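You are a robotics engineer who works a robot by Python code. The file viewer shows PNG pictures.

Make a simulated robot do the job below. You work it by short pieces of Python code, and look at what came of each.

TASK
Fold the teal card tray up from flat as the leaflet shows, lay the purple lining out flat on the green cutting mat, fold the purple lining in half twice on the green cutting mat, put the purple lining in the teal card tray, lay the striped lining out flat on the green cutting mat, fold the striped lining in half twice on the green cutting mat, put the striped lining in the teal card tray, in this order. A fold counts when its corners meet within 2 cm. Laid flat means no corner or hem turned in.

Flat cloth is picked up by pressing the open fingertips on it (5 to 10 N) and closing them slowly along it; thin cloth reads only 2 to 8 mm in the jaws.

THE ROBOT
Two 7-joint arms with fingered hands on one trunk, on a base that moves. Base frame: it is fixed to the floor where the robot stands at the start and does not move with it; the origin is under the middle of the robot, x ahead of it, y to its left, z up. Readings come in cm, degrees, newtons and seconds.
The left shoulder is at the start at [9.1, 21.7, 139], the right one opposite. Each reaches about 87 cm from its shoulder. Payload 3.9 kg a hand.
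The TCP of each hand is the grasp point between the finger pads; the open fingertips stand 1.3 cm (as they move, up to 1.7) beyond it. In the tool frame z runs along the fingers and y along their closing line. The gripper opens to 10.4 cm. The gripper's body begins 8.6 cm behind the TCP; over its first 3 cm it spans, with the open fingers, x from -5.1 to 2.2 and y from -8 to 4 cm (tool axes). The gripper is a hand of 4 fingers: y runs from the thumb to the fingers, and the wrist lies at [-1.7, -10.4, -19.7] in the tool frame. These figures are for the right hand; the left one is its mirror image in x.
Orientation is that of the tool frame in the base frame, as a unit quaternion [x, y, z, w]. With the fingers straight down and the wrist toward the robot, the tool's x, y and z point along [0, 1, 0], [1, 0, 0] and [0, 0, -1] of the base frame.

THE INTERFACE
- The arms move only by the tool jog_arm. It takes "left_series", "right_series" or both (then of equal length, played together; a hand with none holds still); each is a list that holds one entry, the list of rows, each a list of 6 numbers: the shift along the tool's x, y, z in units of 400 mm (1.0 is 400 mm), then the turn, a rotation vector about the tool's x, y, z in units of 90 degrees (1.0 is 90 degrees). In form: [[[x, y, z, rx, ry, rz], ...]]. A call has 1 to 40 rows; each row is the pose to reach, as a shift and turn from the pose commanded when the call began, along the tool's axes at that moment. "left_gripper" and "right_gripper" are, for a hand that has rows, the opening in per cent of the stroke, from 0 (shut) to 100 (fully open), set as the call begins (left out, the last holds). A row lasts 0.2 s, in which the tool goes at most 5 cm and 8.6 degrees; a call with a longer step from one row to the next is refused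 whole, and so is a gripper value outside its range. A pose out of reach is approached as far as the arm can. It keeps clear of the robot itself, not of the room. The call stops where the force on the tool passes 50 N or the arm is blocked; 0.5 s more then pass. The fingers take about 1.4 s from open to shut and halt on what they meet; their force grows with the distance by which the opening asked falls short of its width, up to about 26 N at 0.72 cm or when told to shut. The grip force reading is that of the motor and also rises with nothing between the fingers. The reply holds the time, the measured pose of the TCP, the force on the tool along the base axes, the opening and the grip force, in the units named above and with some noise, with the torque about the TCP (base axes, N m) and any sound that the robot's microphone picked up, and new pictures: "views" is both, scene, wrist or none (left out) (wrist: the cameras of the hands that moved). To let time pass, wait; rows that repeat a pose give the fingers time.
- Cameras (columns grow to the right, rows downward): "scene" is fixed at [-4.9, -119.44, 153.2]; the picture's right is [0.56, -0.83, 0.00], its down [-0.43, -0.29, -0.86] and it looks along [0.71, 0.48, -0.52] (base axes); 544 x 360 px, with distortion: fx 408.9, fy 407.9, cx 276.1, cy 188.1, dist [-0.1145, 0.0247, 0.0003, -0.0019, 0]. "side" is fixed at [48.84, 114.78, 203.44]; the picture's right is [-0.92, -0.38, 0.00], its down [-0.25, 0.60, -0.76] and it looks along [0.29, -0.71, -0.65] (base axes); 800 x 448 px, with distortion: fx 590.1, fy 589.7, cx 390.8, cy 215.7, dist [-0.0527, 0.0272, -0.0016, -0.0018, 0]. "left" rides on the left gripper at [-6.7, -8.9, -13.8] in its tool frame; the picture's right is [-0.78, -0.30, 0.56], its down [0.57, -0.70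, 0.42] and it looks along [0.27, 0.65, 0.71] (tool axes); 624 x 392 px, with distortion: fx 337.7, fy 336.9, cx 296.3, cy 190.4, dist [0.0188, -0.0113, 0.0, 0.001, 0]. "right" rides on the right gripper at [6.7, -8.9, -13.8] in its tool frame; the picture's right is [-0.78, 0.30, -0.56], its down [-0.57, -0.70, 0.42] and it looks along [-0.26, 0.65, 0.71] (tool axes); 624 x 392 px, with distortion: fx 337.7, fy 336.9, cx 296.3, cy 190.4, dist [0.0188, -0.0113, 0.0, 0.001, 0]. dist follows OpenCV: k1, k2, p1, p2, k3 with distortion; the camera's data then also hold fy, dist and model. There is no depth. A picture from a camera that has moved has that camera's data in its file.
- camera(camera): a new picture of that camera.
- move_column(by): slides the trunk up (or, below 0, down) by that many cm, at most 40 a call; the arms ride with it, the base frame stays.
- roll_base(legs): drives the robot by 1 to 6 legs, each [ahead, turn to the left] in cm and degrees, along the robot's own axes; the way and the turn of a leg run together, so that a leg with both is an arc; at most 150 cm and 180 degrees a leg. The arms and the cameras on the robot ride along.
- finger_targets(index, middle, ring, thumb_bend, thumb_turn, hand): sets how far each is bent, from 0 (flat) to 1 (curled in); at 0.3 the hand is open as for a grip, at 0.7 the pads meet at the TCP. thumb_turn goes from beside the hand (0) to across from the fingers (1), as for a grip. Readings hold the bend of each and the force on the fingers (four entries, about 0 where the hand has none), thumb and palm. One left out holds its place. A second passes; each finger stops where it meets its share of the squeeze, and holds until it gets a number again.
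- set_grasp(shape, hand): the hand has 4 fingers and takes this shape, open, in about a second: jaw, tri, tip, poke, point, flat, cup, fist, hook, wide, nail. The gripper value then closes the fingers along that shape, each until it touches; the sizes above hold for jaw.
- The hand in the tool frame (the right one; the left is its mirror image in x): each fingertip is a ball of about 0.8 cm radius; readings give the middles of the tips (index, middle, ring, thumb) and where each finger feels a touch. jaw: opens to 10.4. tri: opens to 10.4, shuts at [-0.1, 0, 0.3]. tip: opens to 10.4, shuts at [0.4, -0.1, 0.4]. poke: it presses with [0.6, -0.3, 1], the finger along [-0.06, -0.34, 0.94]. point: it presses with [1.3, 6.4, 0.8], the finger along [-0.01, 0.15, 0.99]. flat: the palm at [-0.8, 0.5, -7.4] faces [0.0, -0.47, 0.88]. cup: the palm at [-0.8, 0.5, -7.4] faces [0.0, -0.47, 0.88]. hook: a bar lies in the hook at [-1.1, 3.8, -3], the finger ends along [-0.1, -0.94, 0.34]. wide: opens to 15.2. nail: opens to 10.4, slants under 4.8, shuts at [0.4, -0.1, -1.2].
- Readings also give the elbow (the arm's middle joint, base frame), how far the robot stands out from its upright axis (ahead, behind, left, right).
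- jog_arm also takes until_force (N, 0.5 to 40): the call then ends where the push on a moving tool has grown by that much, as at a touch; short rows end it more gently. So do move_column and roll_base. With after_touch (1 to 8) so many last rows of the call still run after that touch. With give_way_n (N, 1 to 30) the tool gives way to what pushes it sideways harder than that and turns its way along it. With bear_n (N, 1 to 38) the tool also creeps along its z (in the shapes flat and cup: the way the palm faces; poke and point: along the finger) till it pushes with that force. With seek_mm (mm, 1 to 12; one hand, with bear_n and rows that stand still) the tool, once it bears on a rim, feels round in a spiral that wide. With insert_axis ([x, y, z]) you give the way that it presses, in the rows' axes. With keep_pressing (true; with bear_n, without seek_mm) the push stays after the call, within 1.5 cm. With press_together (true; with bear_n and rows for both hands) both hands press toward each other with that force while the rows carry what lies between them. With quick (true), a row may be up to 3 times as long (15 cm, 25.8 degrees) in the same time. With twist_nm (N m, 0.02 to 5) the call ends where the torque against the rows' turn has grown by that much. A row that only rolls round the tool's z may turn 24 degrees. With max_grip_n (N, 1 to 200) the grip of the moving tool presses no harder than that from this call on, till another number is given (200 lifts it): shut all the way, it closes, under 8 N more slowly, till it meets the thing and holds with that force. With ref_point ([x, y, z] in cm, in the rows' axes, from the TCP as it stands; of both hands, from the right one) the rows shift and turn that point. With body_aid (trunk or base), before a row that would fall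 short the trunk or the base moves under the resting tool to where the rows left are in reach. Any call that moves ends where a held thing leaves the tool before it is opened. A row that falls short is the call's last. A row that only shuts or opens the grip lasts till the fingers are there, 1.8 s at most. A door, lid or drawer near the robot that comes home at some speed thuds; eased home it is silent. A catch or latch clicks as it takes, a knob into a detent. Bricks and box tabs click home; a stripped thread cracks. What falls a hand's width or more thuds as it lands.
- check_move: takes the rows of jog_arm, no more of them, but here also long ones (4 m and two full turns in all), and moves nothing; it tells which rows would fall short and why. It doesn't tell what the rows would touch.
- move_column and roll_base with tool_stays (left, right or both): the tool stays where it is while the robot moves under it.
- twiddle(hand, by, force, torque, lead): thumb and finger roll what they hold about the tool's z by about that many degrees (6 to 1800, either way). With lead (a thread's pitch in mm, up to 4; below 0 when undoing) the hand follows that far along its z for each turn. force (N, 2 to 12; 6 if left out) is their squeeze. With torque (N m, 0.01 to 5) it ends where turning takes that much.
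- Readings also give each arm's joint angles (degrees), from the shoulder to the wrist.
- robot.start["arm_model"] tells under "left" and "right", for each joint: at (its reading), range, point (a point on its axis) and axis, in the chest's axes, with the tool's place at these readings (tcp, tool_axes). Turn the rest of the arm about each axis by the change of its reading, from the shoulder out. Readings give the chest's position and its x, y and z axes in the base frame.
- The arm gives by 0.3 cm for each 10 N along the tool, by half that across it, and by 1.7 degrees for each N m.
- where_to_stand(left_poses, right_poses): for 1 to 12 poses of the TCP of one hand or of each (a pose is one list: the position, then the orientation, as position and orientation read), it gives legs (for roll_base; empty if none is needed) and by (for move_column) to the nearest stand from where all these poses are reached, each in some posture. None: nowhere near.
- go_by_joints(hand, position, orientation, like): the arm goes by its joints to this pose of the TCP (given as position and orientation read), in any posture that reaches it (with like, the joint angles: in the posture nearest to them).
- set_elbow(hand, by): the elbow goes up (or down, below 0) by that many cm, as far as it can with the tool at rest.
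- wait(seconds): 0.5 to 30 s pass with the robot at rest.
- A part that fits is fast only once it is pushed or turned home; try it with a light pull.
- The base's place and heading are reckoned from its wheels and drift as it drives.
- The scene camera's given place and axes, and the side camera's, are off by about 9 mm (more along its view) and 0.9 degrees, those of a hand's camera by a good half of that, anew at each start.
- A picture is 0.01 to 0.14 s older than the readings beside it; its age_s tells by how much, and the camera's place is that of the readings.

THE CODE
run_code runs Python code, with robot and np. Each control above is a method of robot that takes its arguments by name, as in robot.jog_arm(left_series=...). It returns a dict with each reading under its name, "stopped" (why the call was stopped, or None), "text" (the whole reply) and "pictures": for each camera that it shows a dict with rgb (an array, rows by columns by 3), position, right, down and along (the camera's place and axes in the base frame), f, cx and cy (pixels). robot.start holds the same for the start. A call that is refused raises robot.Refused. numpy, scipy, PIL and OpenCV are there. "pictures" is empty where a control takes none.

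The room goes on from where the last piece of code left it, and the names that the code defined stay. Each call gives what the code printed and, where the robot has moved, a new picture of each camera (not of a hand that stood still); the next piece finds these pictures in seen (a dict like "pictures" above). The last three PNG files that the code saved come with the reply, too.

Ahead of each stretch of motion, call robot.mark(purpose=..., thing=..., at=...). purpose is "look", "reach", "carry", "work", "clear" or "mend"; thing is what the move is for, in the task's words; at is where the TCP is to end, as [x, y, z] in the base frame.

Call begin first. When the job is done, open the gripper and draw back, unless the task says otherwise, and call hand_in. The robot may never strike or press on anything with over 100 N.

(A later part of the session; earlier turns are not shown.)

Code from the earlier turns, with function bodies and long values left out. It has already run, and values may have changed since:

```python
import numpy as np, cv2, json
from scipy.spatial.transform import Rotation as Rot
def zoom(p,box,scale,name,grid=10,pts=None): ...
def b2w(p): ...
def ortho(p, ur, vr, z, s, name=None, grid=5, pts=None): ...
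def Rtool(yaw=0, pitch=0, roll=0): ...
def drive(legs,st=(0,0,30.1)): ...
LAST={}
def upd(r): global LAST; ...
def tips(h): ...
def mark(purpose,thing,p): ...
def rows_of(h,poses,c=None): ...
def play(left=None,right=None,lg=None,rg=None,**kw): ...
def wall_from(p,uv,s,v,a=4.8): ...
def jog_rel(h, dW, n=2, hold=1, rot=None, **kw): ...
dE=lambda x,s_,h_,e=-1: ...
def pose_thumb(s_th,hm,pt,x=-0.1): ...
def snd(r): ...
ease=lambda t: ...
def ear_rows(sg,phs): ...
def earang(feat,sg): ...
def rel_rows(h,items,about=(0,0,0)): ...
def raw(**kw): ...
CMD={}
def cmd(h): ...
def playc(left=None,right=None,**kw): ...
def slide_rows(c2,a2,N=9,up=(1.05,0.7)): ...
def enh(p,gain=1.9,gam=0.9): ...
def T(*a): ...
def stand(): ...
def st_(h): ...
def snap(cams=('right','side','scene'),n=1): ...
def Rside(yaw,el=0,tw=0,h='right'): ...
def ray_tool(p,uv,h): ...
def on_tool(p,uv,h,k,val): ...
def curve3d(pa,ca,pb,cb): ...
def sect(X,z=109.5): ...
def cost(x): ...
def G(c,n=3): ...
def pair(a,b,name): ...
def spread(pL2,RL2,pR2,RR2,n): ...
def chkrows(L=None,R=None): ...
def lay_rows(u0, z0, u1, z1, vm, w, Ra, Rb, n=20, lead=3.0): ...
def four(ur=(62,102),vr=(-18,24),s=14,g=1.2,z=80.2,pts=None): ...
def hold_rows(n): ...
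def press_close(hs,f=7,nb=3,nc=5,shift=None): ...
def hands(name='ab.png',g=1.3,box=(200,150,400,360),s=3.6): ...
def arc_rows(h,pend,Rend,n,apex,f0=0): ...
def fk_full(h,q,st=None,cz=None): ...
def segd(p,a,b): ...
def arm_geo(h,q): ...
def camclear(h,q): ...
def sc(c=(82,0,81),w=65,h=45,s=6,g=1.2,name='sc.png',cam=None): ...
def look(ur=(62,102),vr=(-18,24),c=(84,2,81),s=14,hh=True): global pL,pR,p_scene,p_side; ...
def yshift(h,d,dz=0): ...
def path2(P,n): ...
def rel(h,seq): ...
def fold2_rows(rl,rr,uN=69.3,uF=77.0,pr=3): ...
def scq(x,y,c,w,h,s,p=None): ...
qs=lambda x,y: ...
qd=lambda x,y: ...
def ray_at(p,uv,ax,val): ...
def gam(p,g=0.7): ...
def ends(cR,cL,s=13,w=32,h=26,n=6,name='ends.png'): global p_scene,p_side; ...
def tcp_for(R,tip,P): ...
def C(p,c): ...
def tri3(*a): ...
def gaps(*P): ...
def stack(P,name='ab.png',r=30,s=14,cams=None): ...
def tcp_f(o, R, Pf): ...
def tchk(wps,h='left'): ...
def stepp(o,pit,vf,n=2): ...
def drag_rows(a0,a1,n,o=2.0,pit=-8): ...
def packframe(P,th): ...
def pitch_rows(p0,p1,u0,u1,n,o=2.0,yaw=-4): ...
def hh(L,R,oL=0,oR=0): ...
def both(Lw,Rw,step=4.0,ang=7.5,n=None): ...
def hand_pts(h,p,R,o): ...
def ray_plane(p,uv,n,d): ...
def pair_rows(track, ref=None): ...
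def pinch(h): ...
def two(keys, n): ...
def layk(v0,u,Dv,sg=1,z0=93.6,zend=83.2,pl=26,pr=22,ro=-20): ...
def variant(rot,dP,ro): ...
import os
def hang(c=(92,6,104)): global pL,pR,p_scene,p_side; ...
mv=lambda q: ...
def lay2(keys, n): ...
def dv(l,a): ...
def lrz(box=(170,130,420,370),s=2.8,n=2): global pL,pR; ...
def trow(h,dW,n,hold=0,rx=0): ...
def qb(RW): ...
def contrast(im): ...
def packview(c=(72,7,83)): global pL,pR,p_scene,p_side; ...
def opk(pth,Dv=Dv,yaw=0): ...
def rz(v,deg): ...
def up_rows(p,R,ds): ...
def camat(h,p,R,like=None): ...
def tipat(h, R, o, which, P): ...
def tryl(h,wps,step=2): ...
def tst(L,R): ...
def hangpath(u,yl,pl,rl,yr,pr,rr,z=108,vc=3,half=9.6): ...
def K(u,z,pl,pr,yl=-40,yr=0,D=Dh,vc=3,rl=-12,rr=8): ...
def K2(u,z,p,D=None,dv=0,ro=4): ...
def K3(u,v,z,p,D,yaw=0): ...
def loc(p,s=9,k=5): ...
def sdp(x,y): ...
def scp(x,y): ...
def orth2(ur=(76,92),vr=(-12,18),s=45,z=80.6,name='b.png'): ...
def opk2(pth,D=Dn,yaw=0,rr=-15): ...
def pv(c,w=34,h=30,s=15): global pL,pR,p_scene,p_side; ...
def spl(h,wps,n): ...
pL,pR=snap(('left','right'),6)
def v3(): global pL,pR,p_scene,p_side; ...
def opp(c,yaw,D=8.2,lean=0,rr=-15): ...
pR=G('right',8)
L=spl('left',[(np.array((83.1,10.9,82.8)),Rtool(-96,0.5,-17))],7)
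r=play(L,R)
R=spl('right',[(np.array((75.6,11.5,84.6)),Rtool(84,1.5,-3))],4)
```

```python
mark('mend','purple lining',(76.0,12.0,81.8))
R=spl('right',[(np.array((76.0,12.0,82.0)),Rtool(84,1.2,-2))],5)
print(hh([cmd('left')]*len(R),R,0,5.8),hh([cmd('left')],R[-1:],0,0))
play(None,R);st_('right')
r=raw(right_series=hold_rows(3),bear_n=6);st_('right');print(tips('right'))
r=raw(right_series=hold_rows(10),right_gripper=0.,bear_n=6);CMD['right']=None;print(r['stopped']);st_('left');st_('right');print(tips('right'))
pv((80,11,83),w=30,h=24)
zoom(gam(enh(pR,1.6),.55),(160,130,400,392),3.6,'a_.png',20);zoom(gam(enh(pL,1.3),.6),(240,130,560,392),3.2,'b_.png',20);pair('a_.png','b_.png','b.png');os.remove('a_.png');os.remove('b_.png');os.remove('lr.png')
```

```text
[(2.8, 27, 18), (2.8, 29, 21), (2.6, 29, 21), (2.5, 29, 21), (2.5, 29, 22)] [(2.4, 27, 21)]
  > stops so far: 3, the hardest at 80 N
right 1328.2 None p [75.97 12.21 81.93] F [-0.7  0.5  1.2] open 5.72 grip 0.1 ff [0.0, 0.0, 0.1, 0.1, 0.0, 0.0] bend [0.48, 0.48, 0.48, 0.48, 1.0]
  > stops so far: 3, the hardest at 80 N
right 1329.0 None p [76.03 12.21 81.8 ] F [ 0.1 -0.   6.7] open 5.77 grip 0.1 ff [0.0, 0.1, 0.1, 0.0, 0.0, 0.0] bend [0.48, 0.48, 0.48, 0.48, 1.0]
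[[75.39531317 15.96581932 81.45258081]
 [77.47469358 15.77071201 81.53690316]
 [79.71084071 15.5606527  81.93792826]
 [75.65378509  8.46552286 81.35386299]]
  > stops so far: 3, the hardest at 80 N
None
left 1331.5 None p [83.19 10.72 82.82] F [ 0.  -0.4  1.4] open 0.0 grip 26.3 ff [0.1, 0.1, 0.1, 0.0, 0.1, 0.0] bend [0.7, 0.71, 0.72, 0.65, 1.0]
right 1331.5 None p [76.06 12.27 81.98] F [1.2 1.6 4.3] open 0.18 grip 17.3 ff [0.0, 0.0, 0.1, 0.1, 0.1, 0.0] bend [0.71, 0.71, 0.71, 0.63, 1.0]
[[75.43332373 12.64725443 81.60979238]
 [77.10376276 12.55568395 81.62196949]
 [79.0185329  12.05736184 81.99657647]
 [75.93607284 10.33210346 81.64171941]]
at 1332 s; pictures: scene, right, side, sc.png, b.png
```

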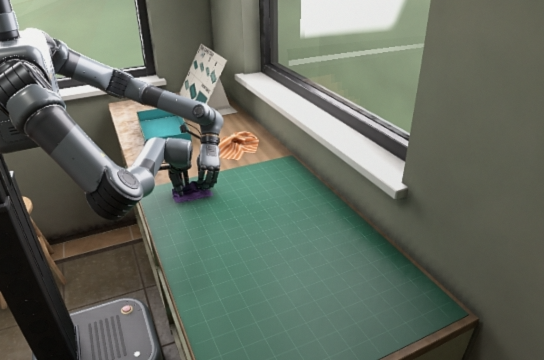

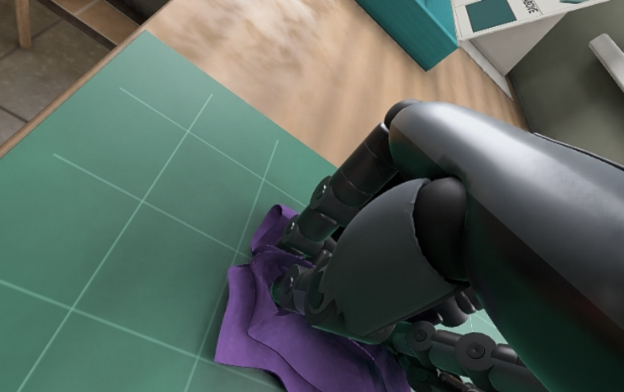

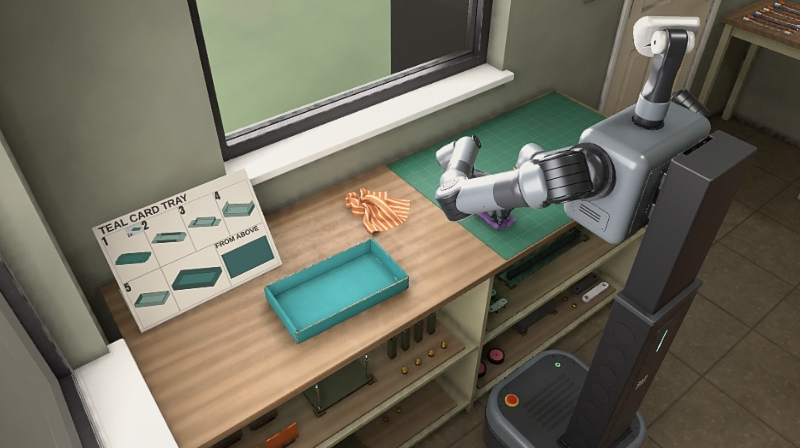

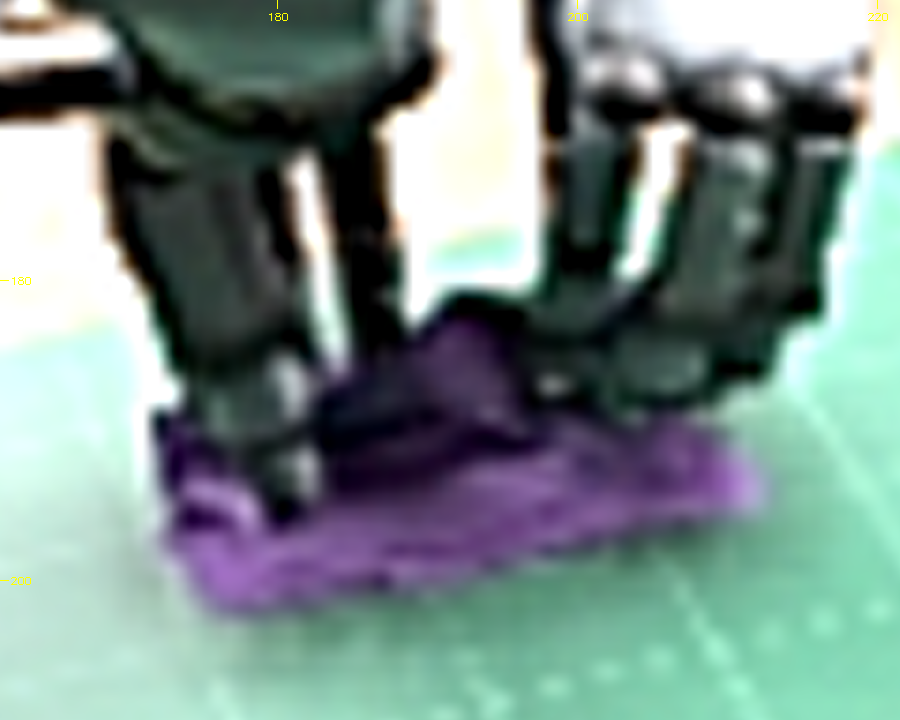

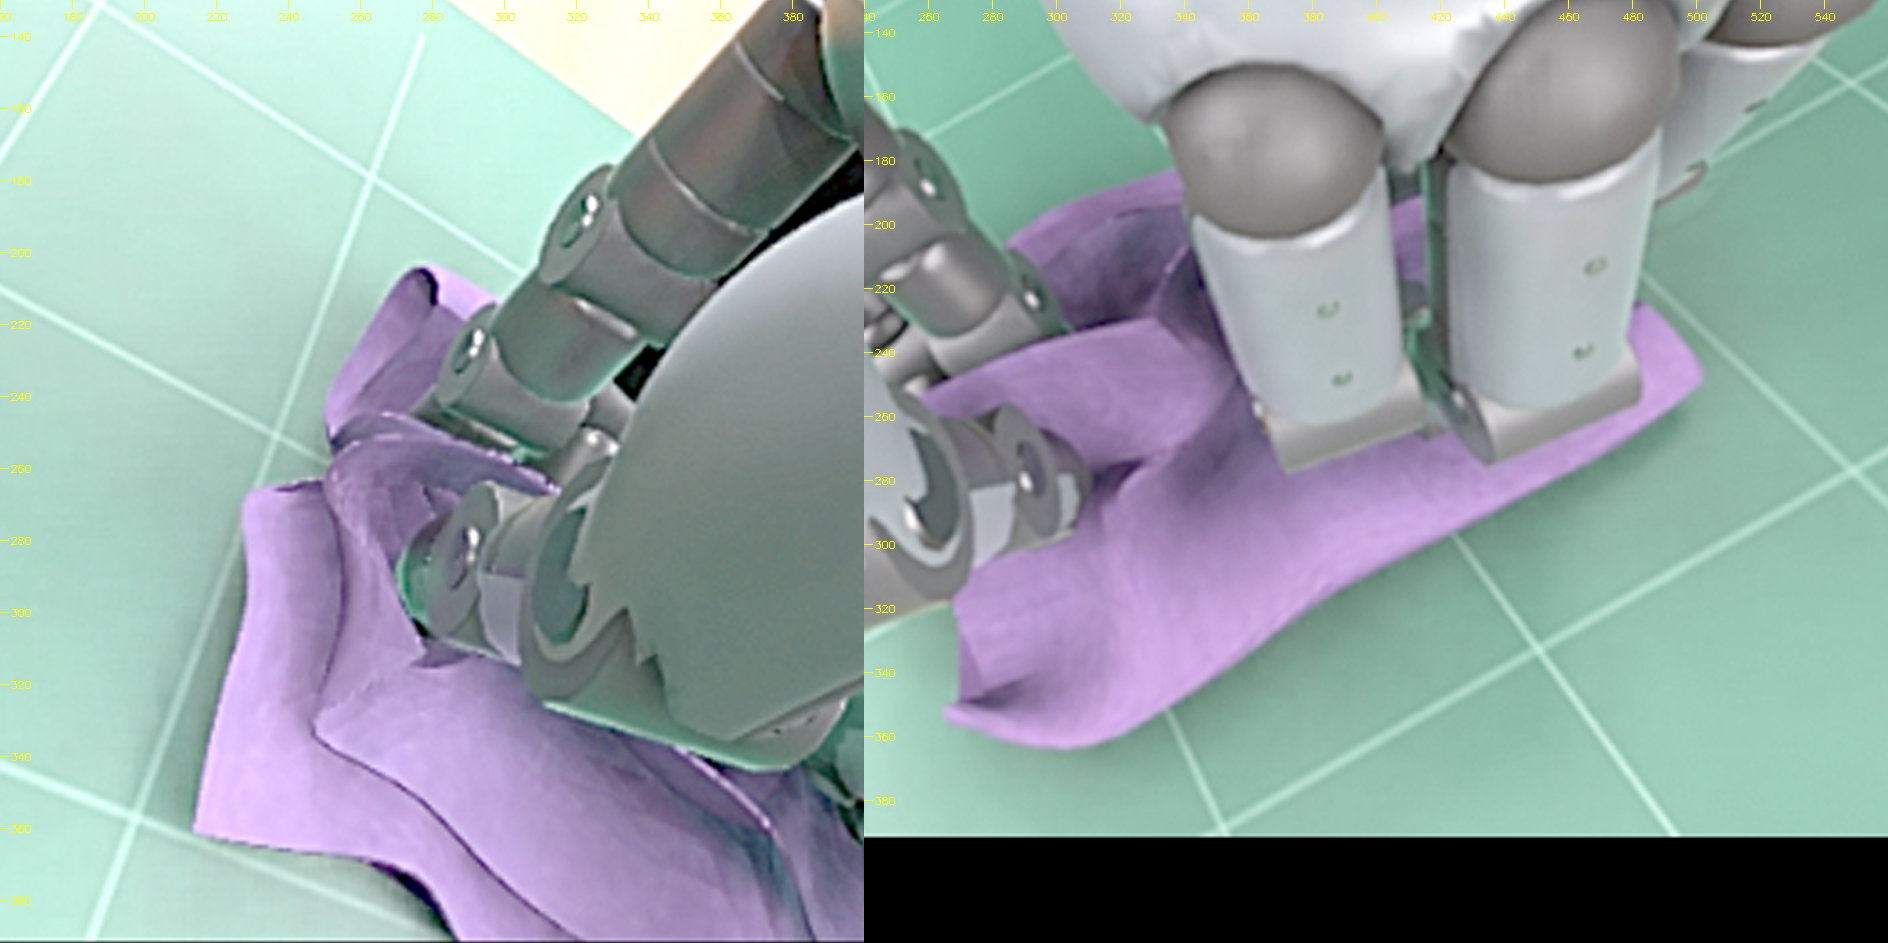

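```python
mark('carry','purple lining',(79.6,11.4,85.5))
CMD['left']=None
r=raw(left_series=trow('left',(-0.1,0,2.8),7),right_series=trow('right',(0.1,-0.1,3.5),7));print(r['stopped']);CMD['left']=CMD['right']=None;st_('left');st_('right');pv((80,11,84),w=30,h=24)
zoom(gam(enh(pR,1.6),.55),(160,130,400,392),3.6,'a_.png',20);zoom(gam(enh(pL,1.3),.6),(240,130,560,392),3.2,'b_.png',20);pair('a_.png','b_.png','b.png');os.remove('a_.png');os.remove('b_.png');os.remove('lr.png')
```

```text
> stops so far: 3, the hardest at 80 N
None
left 1334.2 None p [83.16 10.78 85.5 ] F [-0.2 -0.6 -0.4] open 0.0 grip 25.9 ff [0.1, 0.0, 0.0, 0.0, 0.0, 0.0] bend [0.7, 0.71, 0.72, 0.65, 1.0]
right 1334.2 None p [76.07 12.14 85.11] F [ 0.   0.9 -0.9] open 0.0 grip 26.4 ff [0.0, 0.1, 0.0, 0.0, 0.1, 0.1] bend [0.7, 0.71, 0.72, 0.66, 1.0]
at 1334 s; pictures: scene, right, left, side, sc.png, b.png
```

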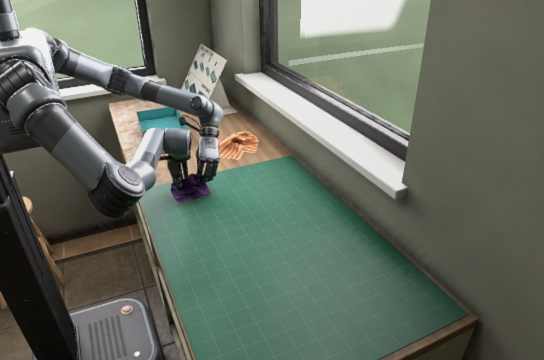

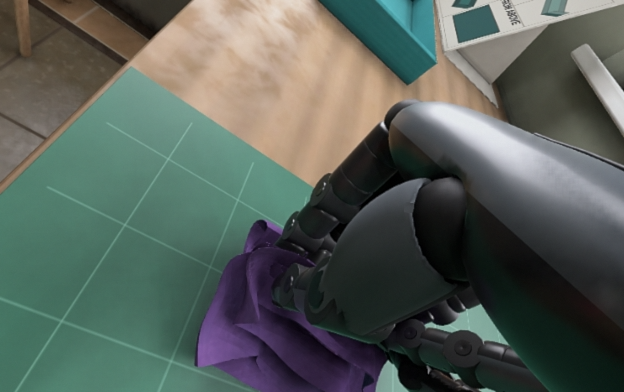

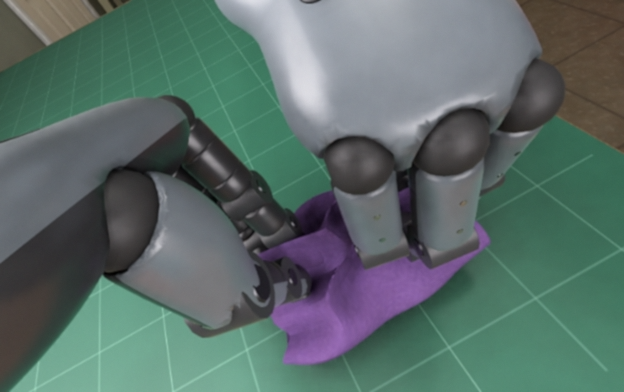

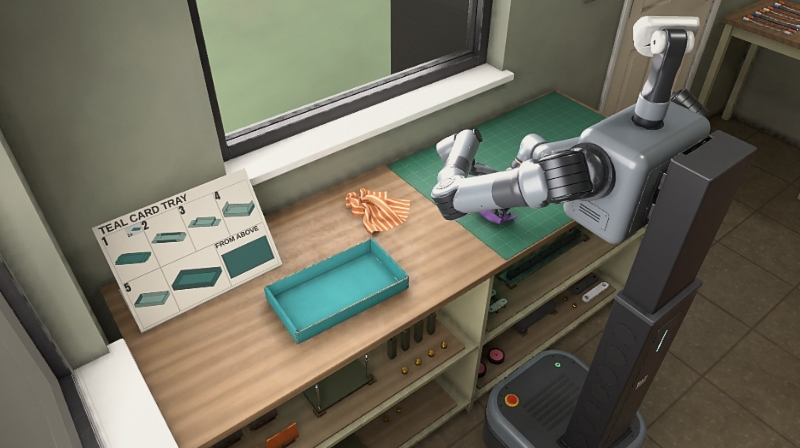

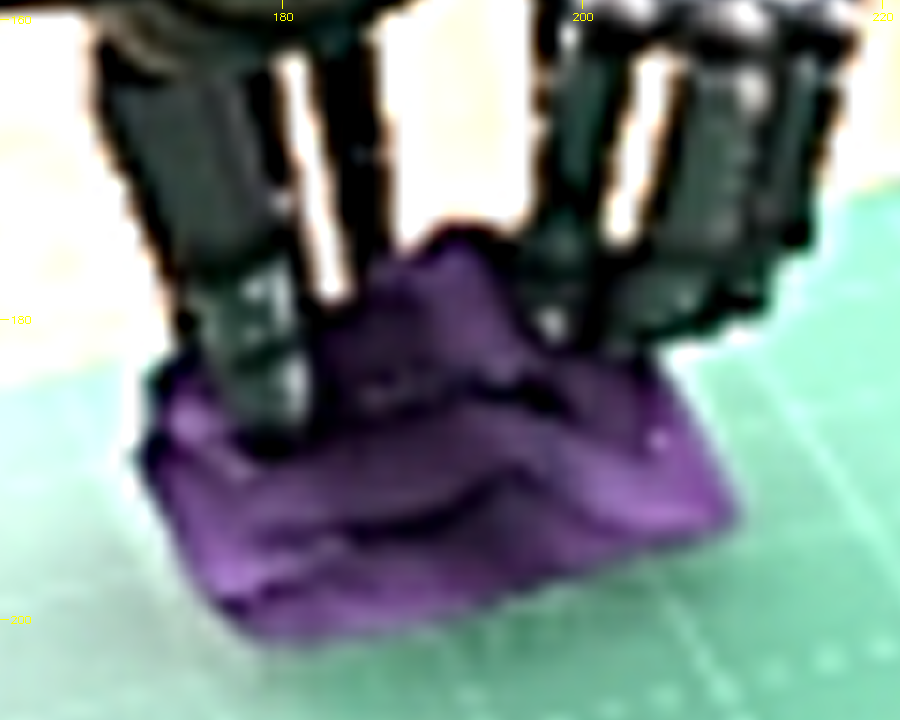

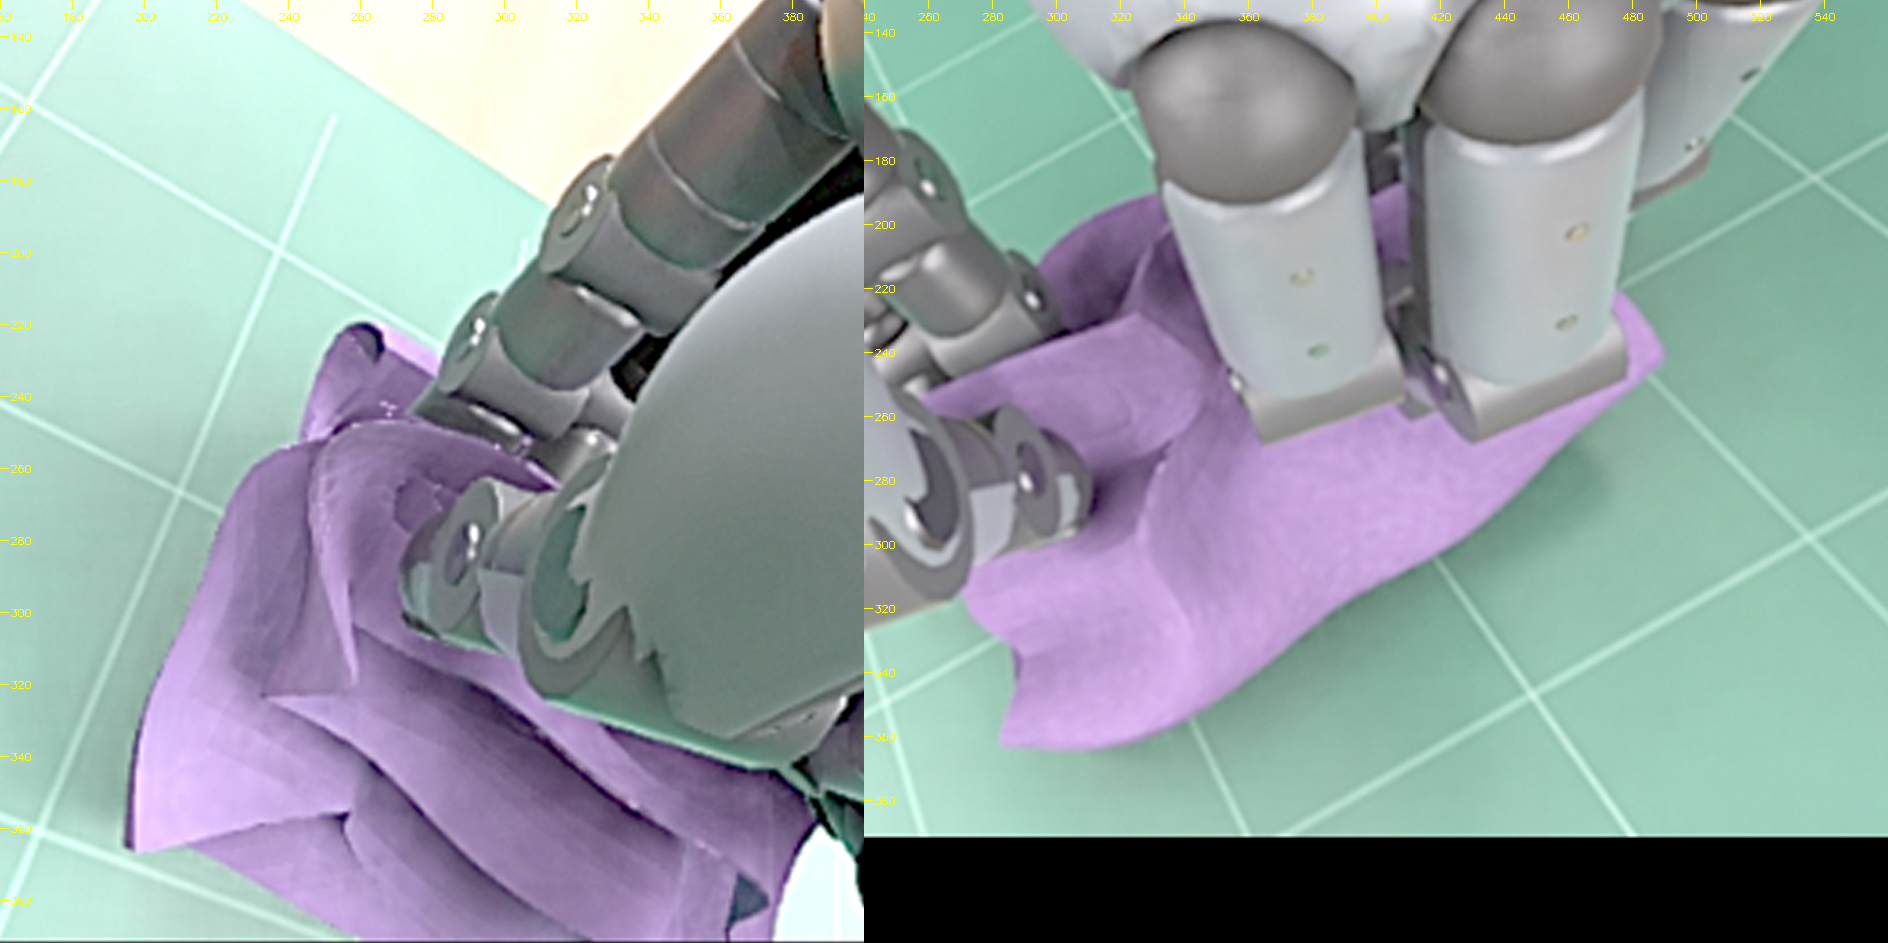

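```python
mark('carry','purple lining',(79.6,11.4,92))
(a,Ra),(b,Rb)=cmd('left'),cmd('right')
L,R=spl('left',[((a[0],a[1],92.3),Ra)],8),spl('right',[((b[0],b[1],92.1),Rb)],8)
assert chkrows(L,R)
r=play(L,R);print(r['stopped']);st_('left');st_('right');pv((80,11,88),w=30,h=26)
zoom(gam(enh(pR,1.6),.55),(160,130,400,392),3.6,'a_.png',20);zoom(gam(enh(pL,1.3),.6),(240,130,560,392),3.2,'b_.png',20);pair('a_.png','b_.png','b.png');os.remove('a_.png');os.remove('b_.png');os.remove('lr.png')
```

```text
> stops so far: 3, the hardest at 80 N
None
left 1336.2 None p [83.08 10.72 92.4 ] F [-0.6 -0.4  0.3] open 0.0 grip 25.7 ff [0.1, 0.0, 0.0, 0.0, 0.1, 0.1] bend [0.7, 0.71, 0.72, 0.65, 1.0]
right 1336.2 None p [76.17 12.01 92.09] F [ 0.6  0.7 -0.4] open 0.0 grip 25.4 ff [0.0, 0.1, 0.1, 0.0, 0.1, 0.0] bend [0.7, 0.71, 0.72, 0.66, 1.0]
at 1336 s; pictures: scene, right, left, side, sc.png, b.png
```

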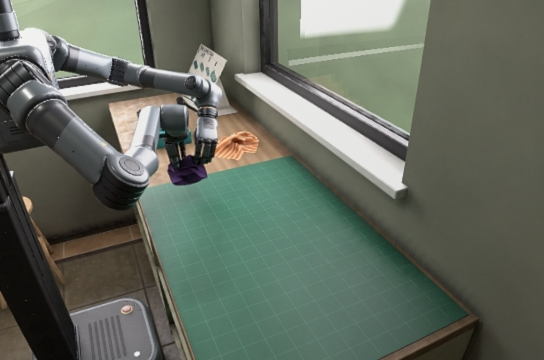

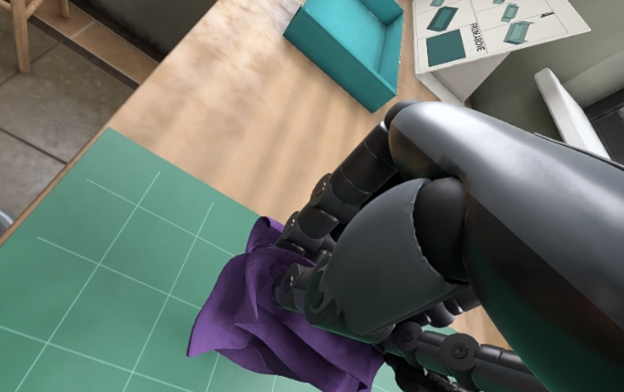

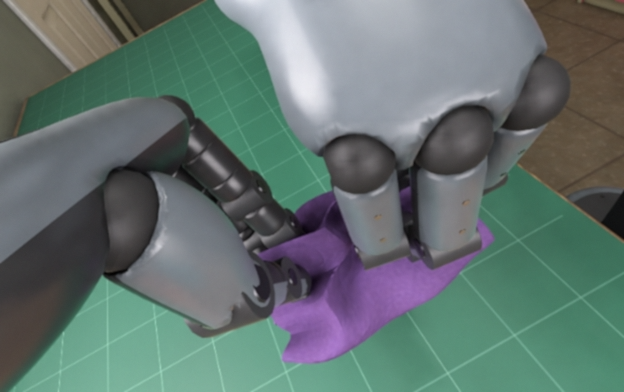

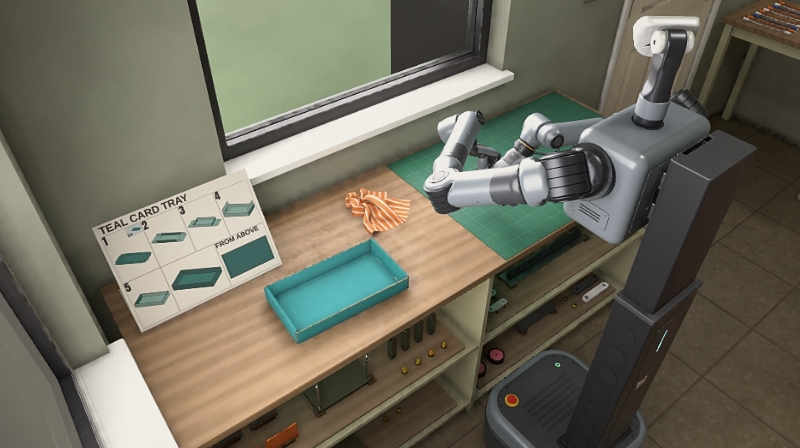

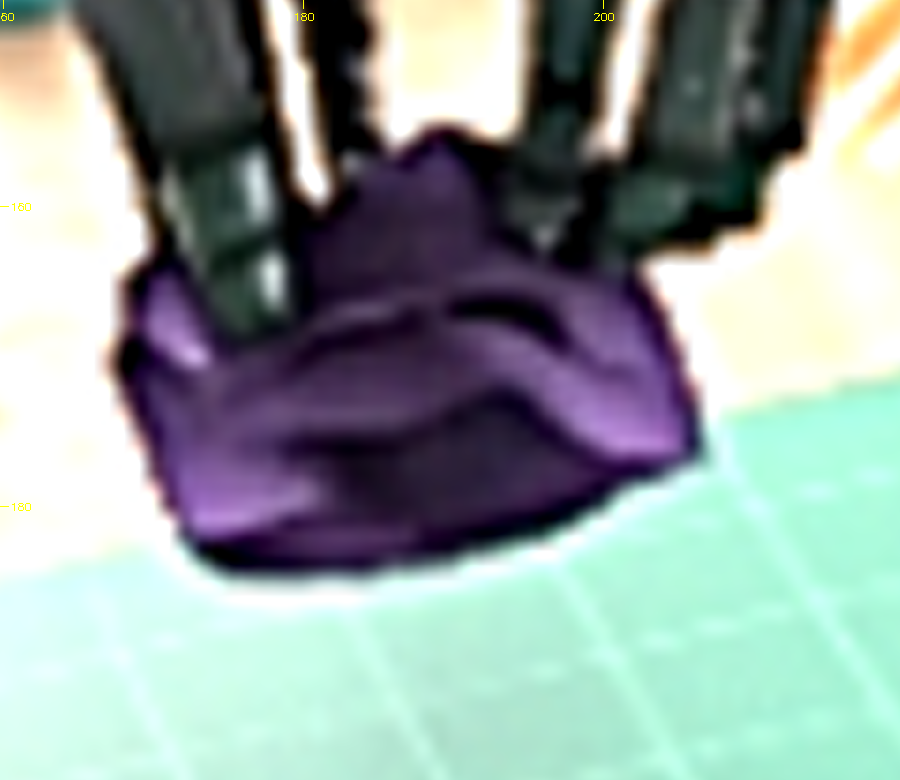

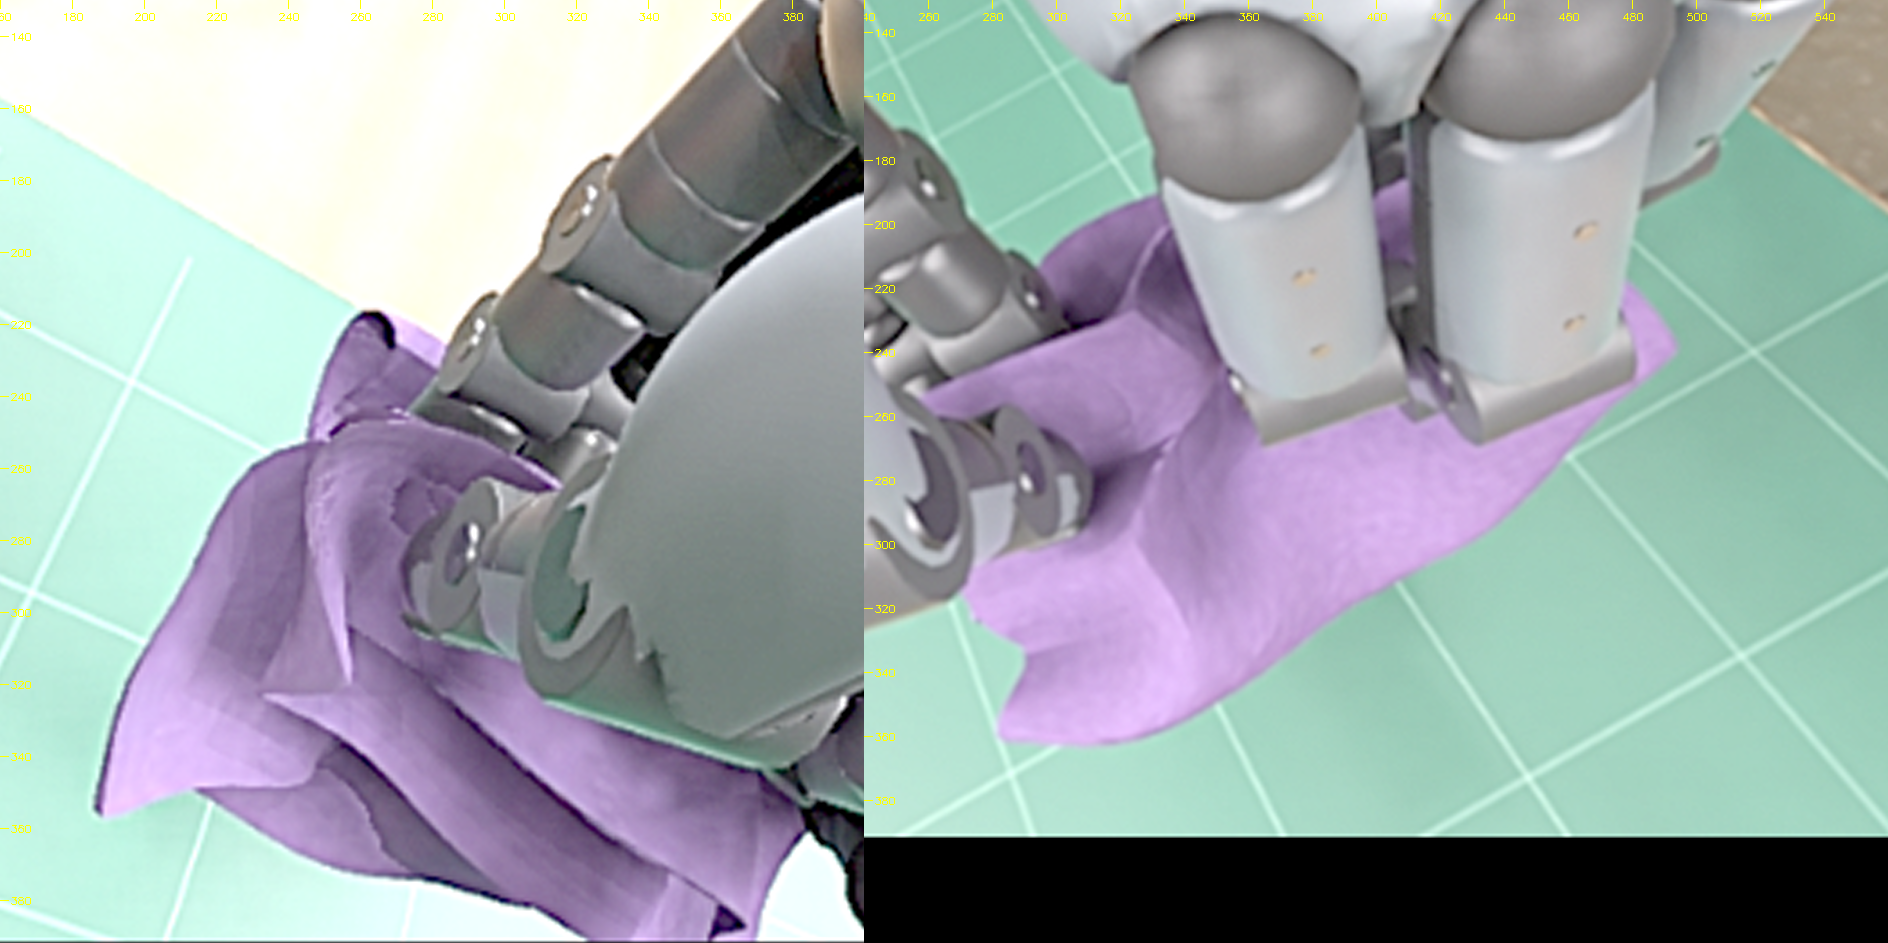

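```python
def basew():
    x,y,h=LAST['robot x, y, heading'];p=np.ravel(b2w([x,y,0]));return np.array([p[0],p[1],h+30.1])
def tocur(pR_,b):
    b0=basew();Rz=Rot.from_euler('z',b0[2]-b[2],degrees=True);p,R=pR_
    return np.array([b0[0],b0[1],0])+Rz.apply(np.array(p,float)-[b[0],b[1],0]),Rz*R
def trayhands(c,rl=-12,rr=-5,yaw=2.5):
    Rz=Rot.from_euler('z',yaw,degrees=True);c=np.array(c,float)
    return (c+Rz.apply((3.55,-0.65,0.15)),Rtool(-96+yaw,0.5,rl)),(c+Rz.apply((-3.55,0.65,0)),Rtool(84+yaw,1.2,rr))
print(basew())
for b in [(34.4,30,0),(34.4,30,12),(34.4,36,0),(34.4,36,8),(34.4,42,0),(34.4,42,8)]:
    ks=[trayhands(c) for c in [(80.5,52,95),(80.5,57.5,88),(80.6,60,82)]]
    L,R=both([tocur(k[0],b) for k in ks],[tocur(k[1],b) for k in ks],step=4.5)
    t=robot.check_move(left_series=[rows_of('left',L)],right_series=[rows_of('right',R)])['text']
    print(b,len(L),[l[:200] for l in t.split('\n') if 'short' in l or 'reach' in l],min(hh(L,R)))
```

```text
[34.1462252  12.19982805 -0.3       ]
(34.4, 30, 0) 9 ['every row is in reach'] (2.1, 27, 19)
(34.4, 30, 12) 7 ['every row is in reach'] (2.0, 0, 16)
(34.4, 36, 0) 8 ['every row is in reach'] (2.1, 27, 19)
(34.4, 36, 8) 6 ['every row is in reach'] (2.1, 0, 16)
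(34.4, 42, 0) 6 ['every row is in reach'] (2.1, 27, 19)
(34.4, 42, 8) 5 ['every row is in reach'] (2.1, 0, 16)
at 1336 s; pictures: scene, side
```

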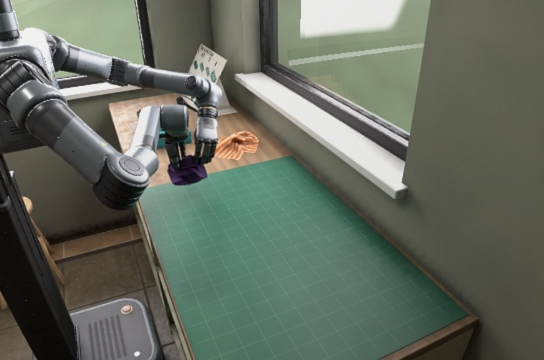

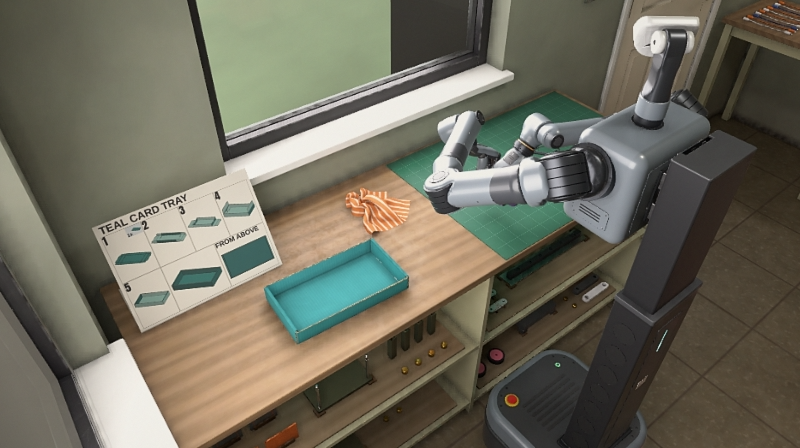

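```python
for b in [(34.15,12.2,10),(34.15,12.2,18),(34.15,12.2,26),(34.4,20,12),(34.4,24,10),(34.4,24,18)]:
    ks=[trayhands(c) for c in [(80.5,52,95),(80.5,57.5,88),(80.6,62,82)]]
    L,R=both([tocur(k[0],b) for k in ks],[tocur(k[1],b) for k in ks],step=4.5)
    t=robot.check_move(left_series=[rows_of('left',L)],right_series=[rows_of('right',R)])['text']
    print(b,len(L),[l[:420] for l in t.split('\n') if 'short' in l or 'reach' in l])
print(LAST['left_joint angles'],LAST['right_joint angles'],LAST['stands out'],LAST['chest position'])
```

```text
(34.15, 12.2, 10) 12 ['left hand would fall short: row 11, 12 (row 11: the arm is stretched; short by 2.7 cm and 0.0 degrees; the last pose is in reach with the trunk moved by -15.0 cm; with body_aid the robot looks for a place from which the rows are in reach)', "right hand would fall short: row 10, 11, 12 (row 10: the arm would meet the robot's body; short by 4.2 cm and 0.0 degrees; no clear posture reaches the last pose from here; with body_aid the robot looks for a place from which the rows are in reach)"]
(34.15, 12.2, 18) 10 ['left hand would fall short: row 8, 9, 10 (row 8: the arm is stretched; short by 2.9 cm and 0.0 degrees; no clear posture reaches the last pose from here; it does with the base 10.0 cm ahead and 0.0 to the left and the trunk moved by -15.0; with body_aid the robot looks for a place from which the rows are in reach)', "right hand would fall short: row 9, 10 (row 9: the arm would meet the robot's body; short by 3.0 cm and 0.0 degrees; the last pose is in reach with the trunk moved by -25.0 cm; with body_aid the robot looks for a place from which the rows are in reach)"]
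(34.15, 12.2, 26) 9 ['left hand would fall short: row 5, 6, 7, 8, 9 (row 5: the arm is stretched; short by 1.0 cm and 1.0 degrees; no clear posture reaches the last pose from here; it does with the base 10.0 cm ahead and 0.0 to the left and the trunk moved by -15.0; with body_aid the robot looks for a place from which the rows are in reach)', "right hand would fall short: row 9 (row 9: the arm would meet the robot's body; short by 2.9 cm and 0.0 degrees; the last pose is in reach with the trunk moved by -25.0 cm; with body_aid the robot looks for a place from which the rows are in reach)"]
(34.4, 20, 12) 9 ['left hand would fall short: row 9 (row 9: the arm is stretched; short by 1.3 cm and 0.0 degrees; the last pose is in reach with the trunk moved by -5.0 cm; with body_aid the robot looks for a place from which the rows are in reach)', "right hand would fall short: row 9 (row 9: the arm would meet the robot's body; short by 2.6 cm and 0.0 degrees; the last pose is in reach with the trunk moved by -5.0 cm; with body_aid the robot looks for a place from which the rows are in reach)"]
(34.4, 24, 10) 9 ['every row is in reach']
(34.4, 24, 18) 8 ['left hand would fall short: row 8 (row 8: the arm is stretched; short by 2.0 cm and 0.0 degrees; the last pose is in reach with the trunk moved by -5.0 cm; with body_aid the robot looks for a place from which the rows are in reach)']
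[52.5, 35.4, -57.6, 89.5, 99.0, -71.0, -38.8] [32.2, 49.3, -57.6, 126.0, 59.4, -55.6, -14.2] [62.5, 24.4, 40.5, 48.2] [36.07, -6.65, 127.68]
at 1336 s; pictures: scene, side
```

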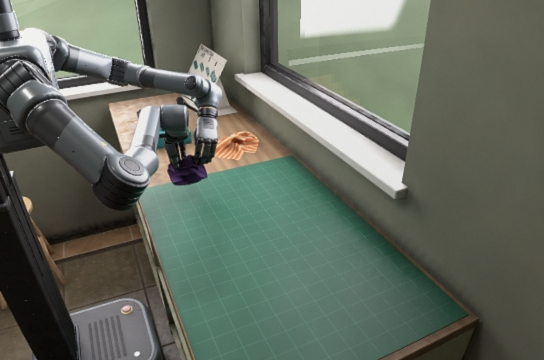

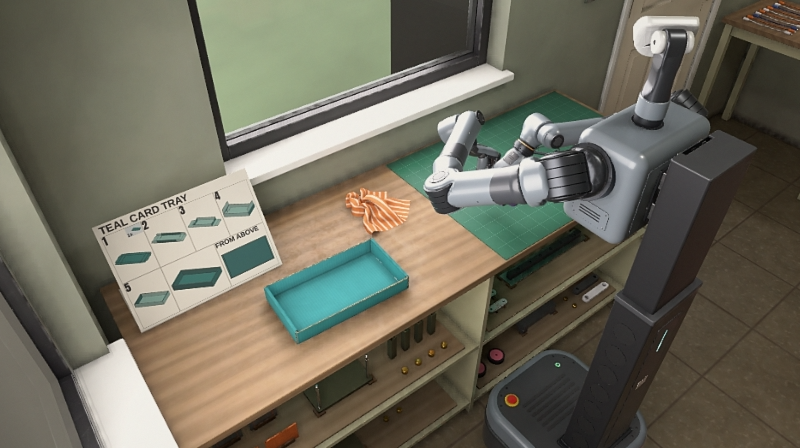

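```python
from scipy.optimize import least_squares
def clear_of(tr):
    out=[]
    for x,y,th in tr:
        c,s=np.cos(np.radians(th)),np.sin(np.radians(th))
        pts=np.array([(x+a*c-b*s,y+a*s+b*c) for a in (-14.4,12.9) for b in (-11,11)])
        out.append((63.4-(pts[:,0].max()+10),min(np.linalg.norm(pts-q,axis=1).min()-12 for q in [(19.7,81.3),(-11,75.5)])))
    return np.round(np.min(out,0),1)
def planS(tgt,a1=-20,th=60,d3=12):
    b=basew()
    def legs(x): return [[x[0],a1],[0,th-a1-b[2]],[x[1],0],[d3,tgt[2]-th]]
    x=least_squares(lambda x:drive(legs(x),b)[-1][:2]-tgt[:2],[-15,15]).x
    lg=[[round(float(a),1),round(float(c),1)] for a,c in legs(x)];return lg,clear_of(drive(lg,b))
for a1,th,d3 in [(-20,60,12),(0,65,12),(0,55,16),(-30,45,20)]:
    print(planS(np.array((34.4,38,0)),a1,th,d3))
```

```text
([[-19.7, -20.0], [0.0, 80.3], [19.1, 0.0], [12.0, -60.0]], array([ 6.2, 18.8]))
([[-18.5, 0.0], [0.0, 65.3], [21.6, 0.0], [12.0, -65.0]], array([ 6.1, 18.7]))
([[-26.4, 0.0], [0.0, 55.3], [22.7, 0.0], [16.0, -55.0]], array([ 6.1, 19.2]))
([[-29.7, -30.0], [0.0, 75.3], [15.0, 0.0], [20.0, -45.0]], array([ 6.1, 19.6]))
at 1336 s; pictures: none, as the robot has not moved
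```

```python
mark('carry','purple lining',(80.5,52,96))
(a,Ra),(b,Rb)=cmd('left'),cmd('right')
L,R=spl('left',[((a[0],a[1]+2,96.3),Ra)],4),spl('right',[((b[0],b[1]+2,96.1),Rb)],4)
assert chkrows(L,R)
r=play(L,R)
r=upd(robot.roll_base(legs=[[-18.5,0],[0,65.3],[21.6,0],[12,-65]]));CMD['left']=CMD['right']=None
print(r['stopped'],snd(r),basew());st_('left');st_('right')
pv((80,39,92),w=40,h=30,s=11)
```

```text
> stops so far: 3, the hardest at 80 N
None ['stops so far: 3, the hardest at 80 N'] [35.9504392  37.90033801 -0.6       ]
left 1346.2 None p [84.25 37.64 96.3 ] F [-0.5 -1.   0.6] open 0.0 grip 25.4 ff [0.0, 0.2, 0.0, 0.0, 0.0, 0.0] bend [0.7, 0.7, 0.72, 0.65, 1.0]
right 1346.2 None p [77.13 39.   96.19] F [ 1.   0.  -0.2] open 0.0 grip 26.0 ff [0.0, 0.0, 0.1, 0.0, 0.0, 0.1] bend [0.7, 0.71, 0.72, 0.67, 1.0]
at 1347 s; pictures: scene, right, left, side, sc.png, lr.png
```

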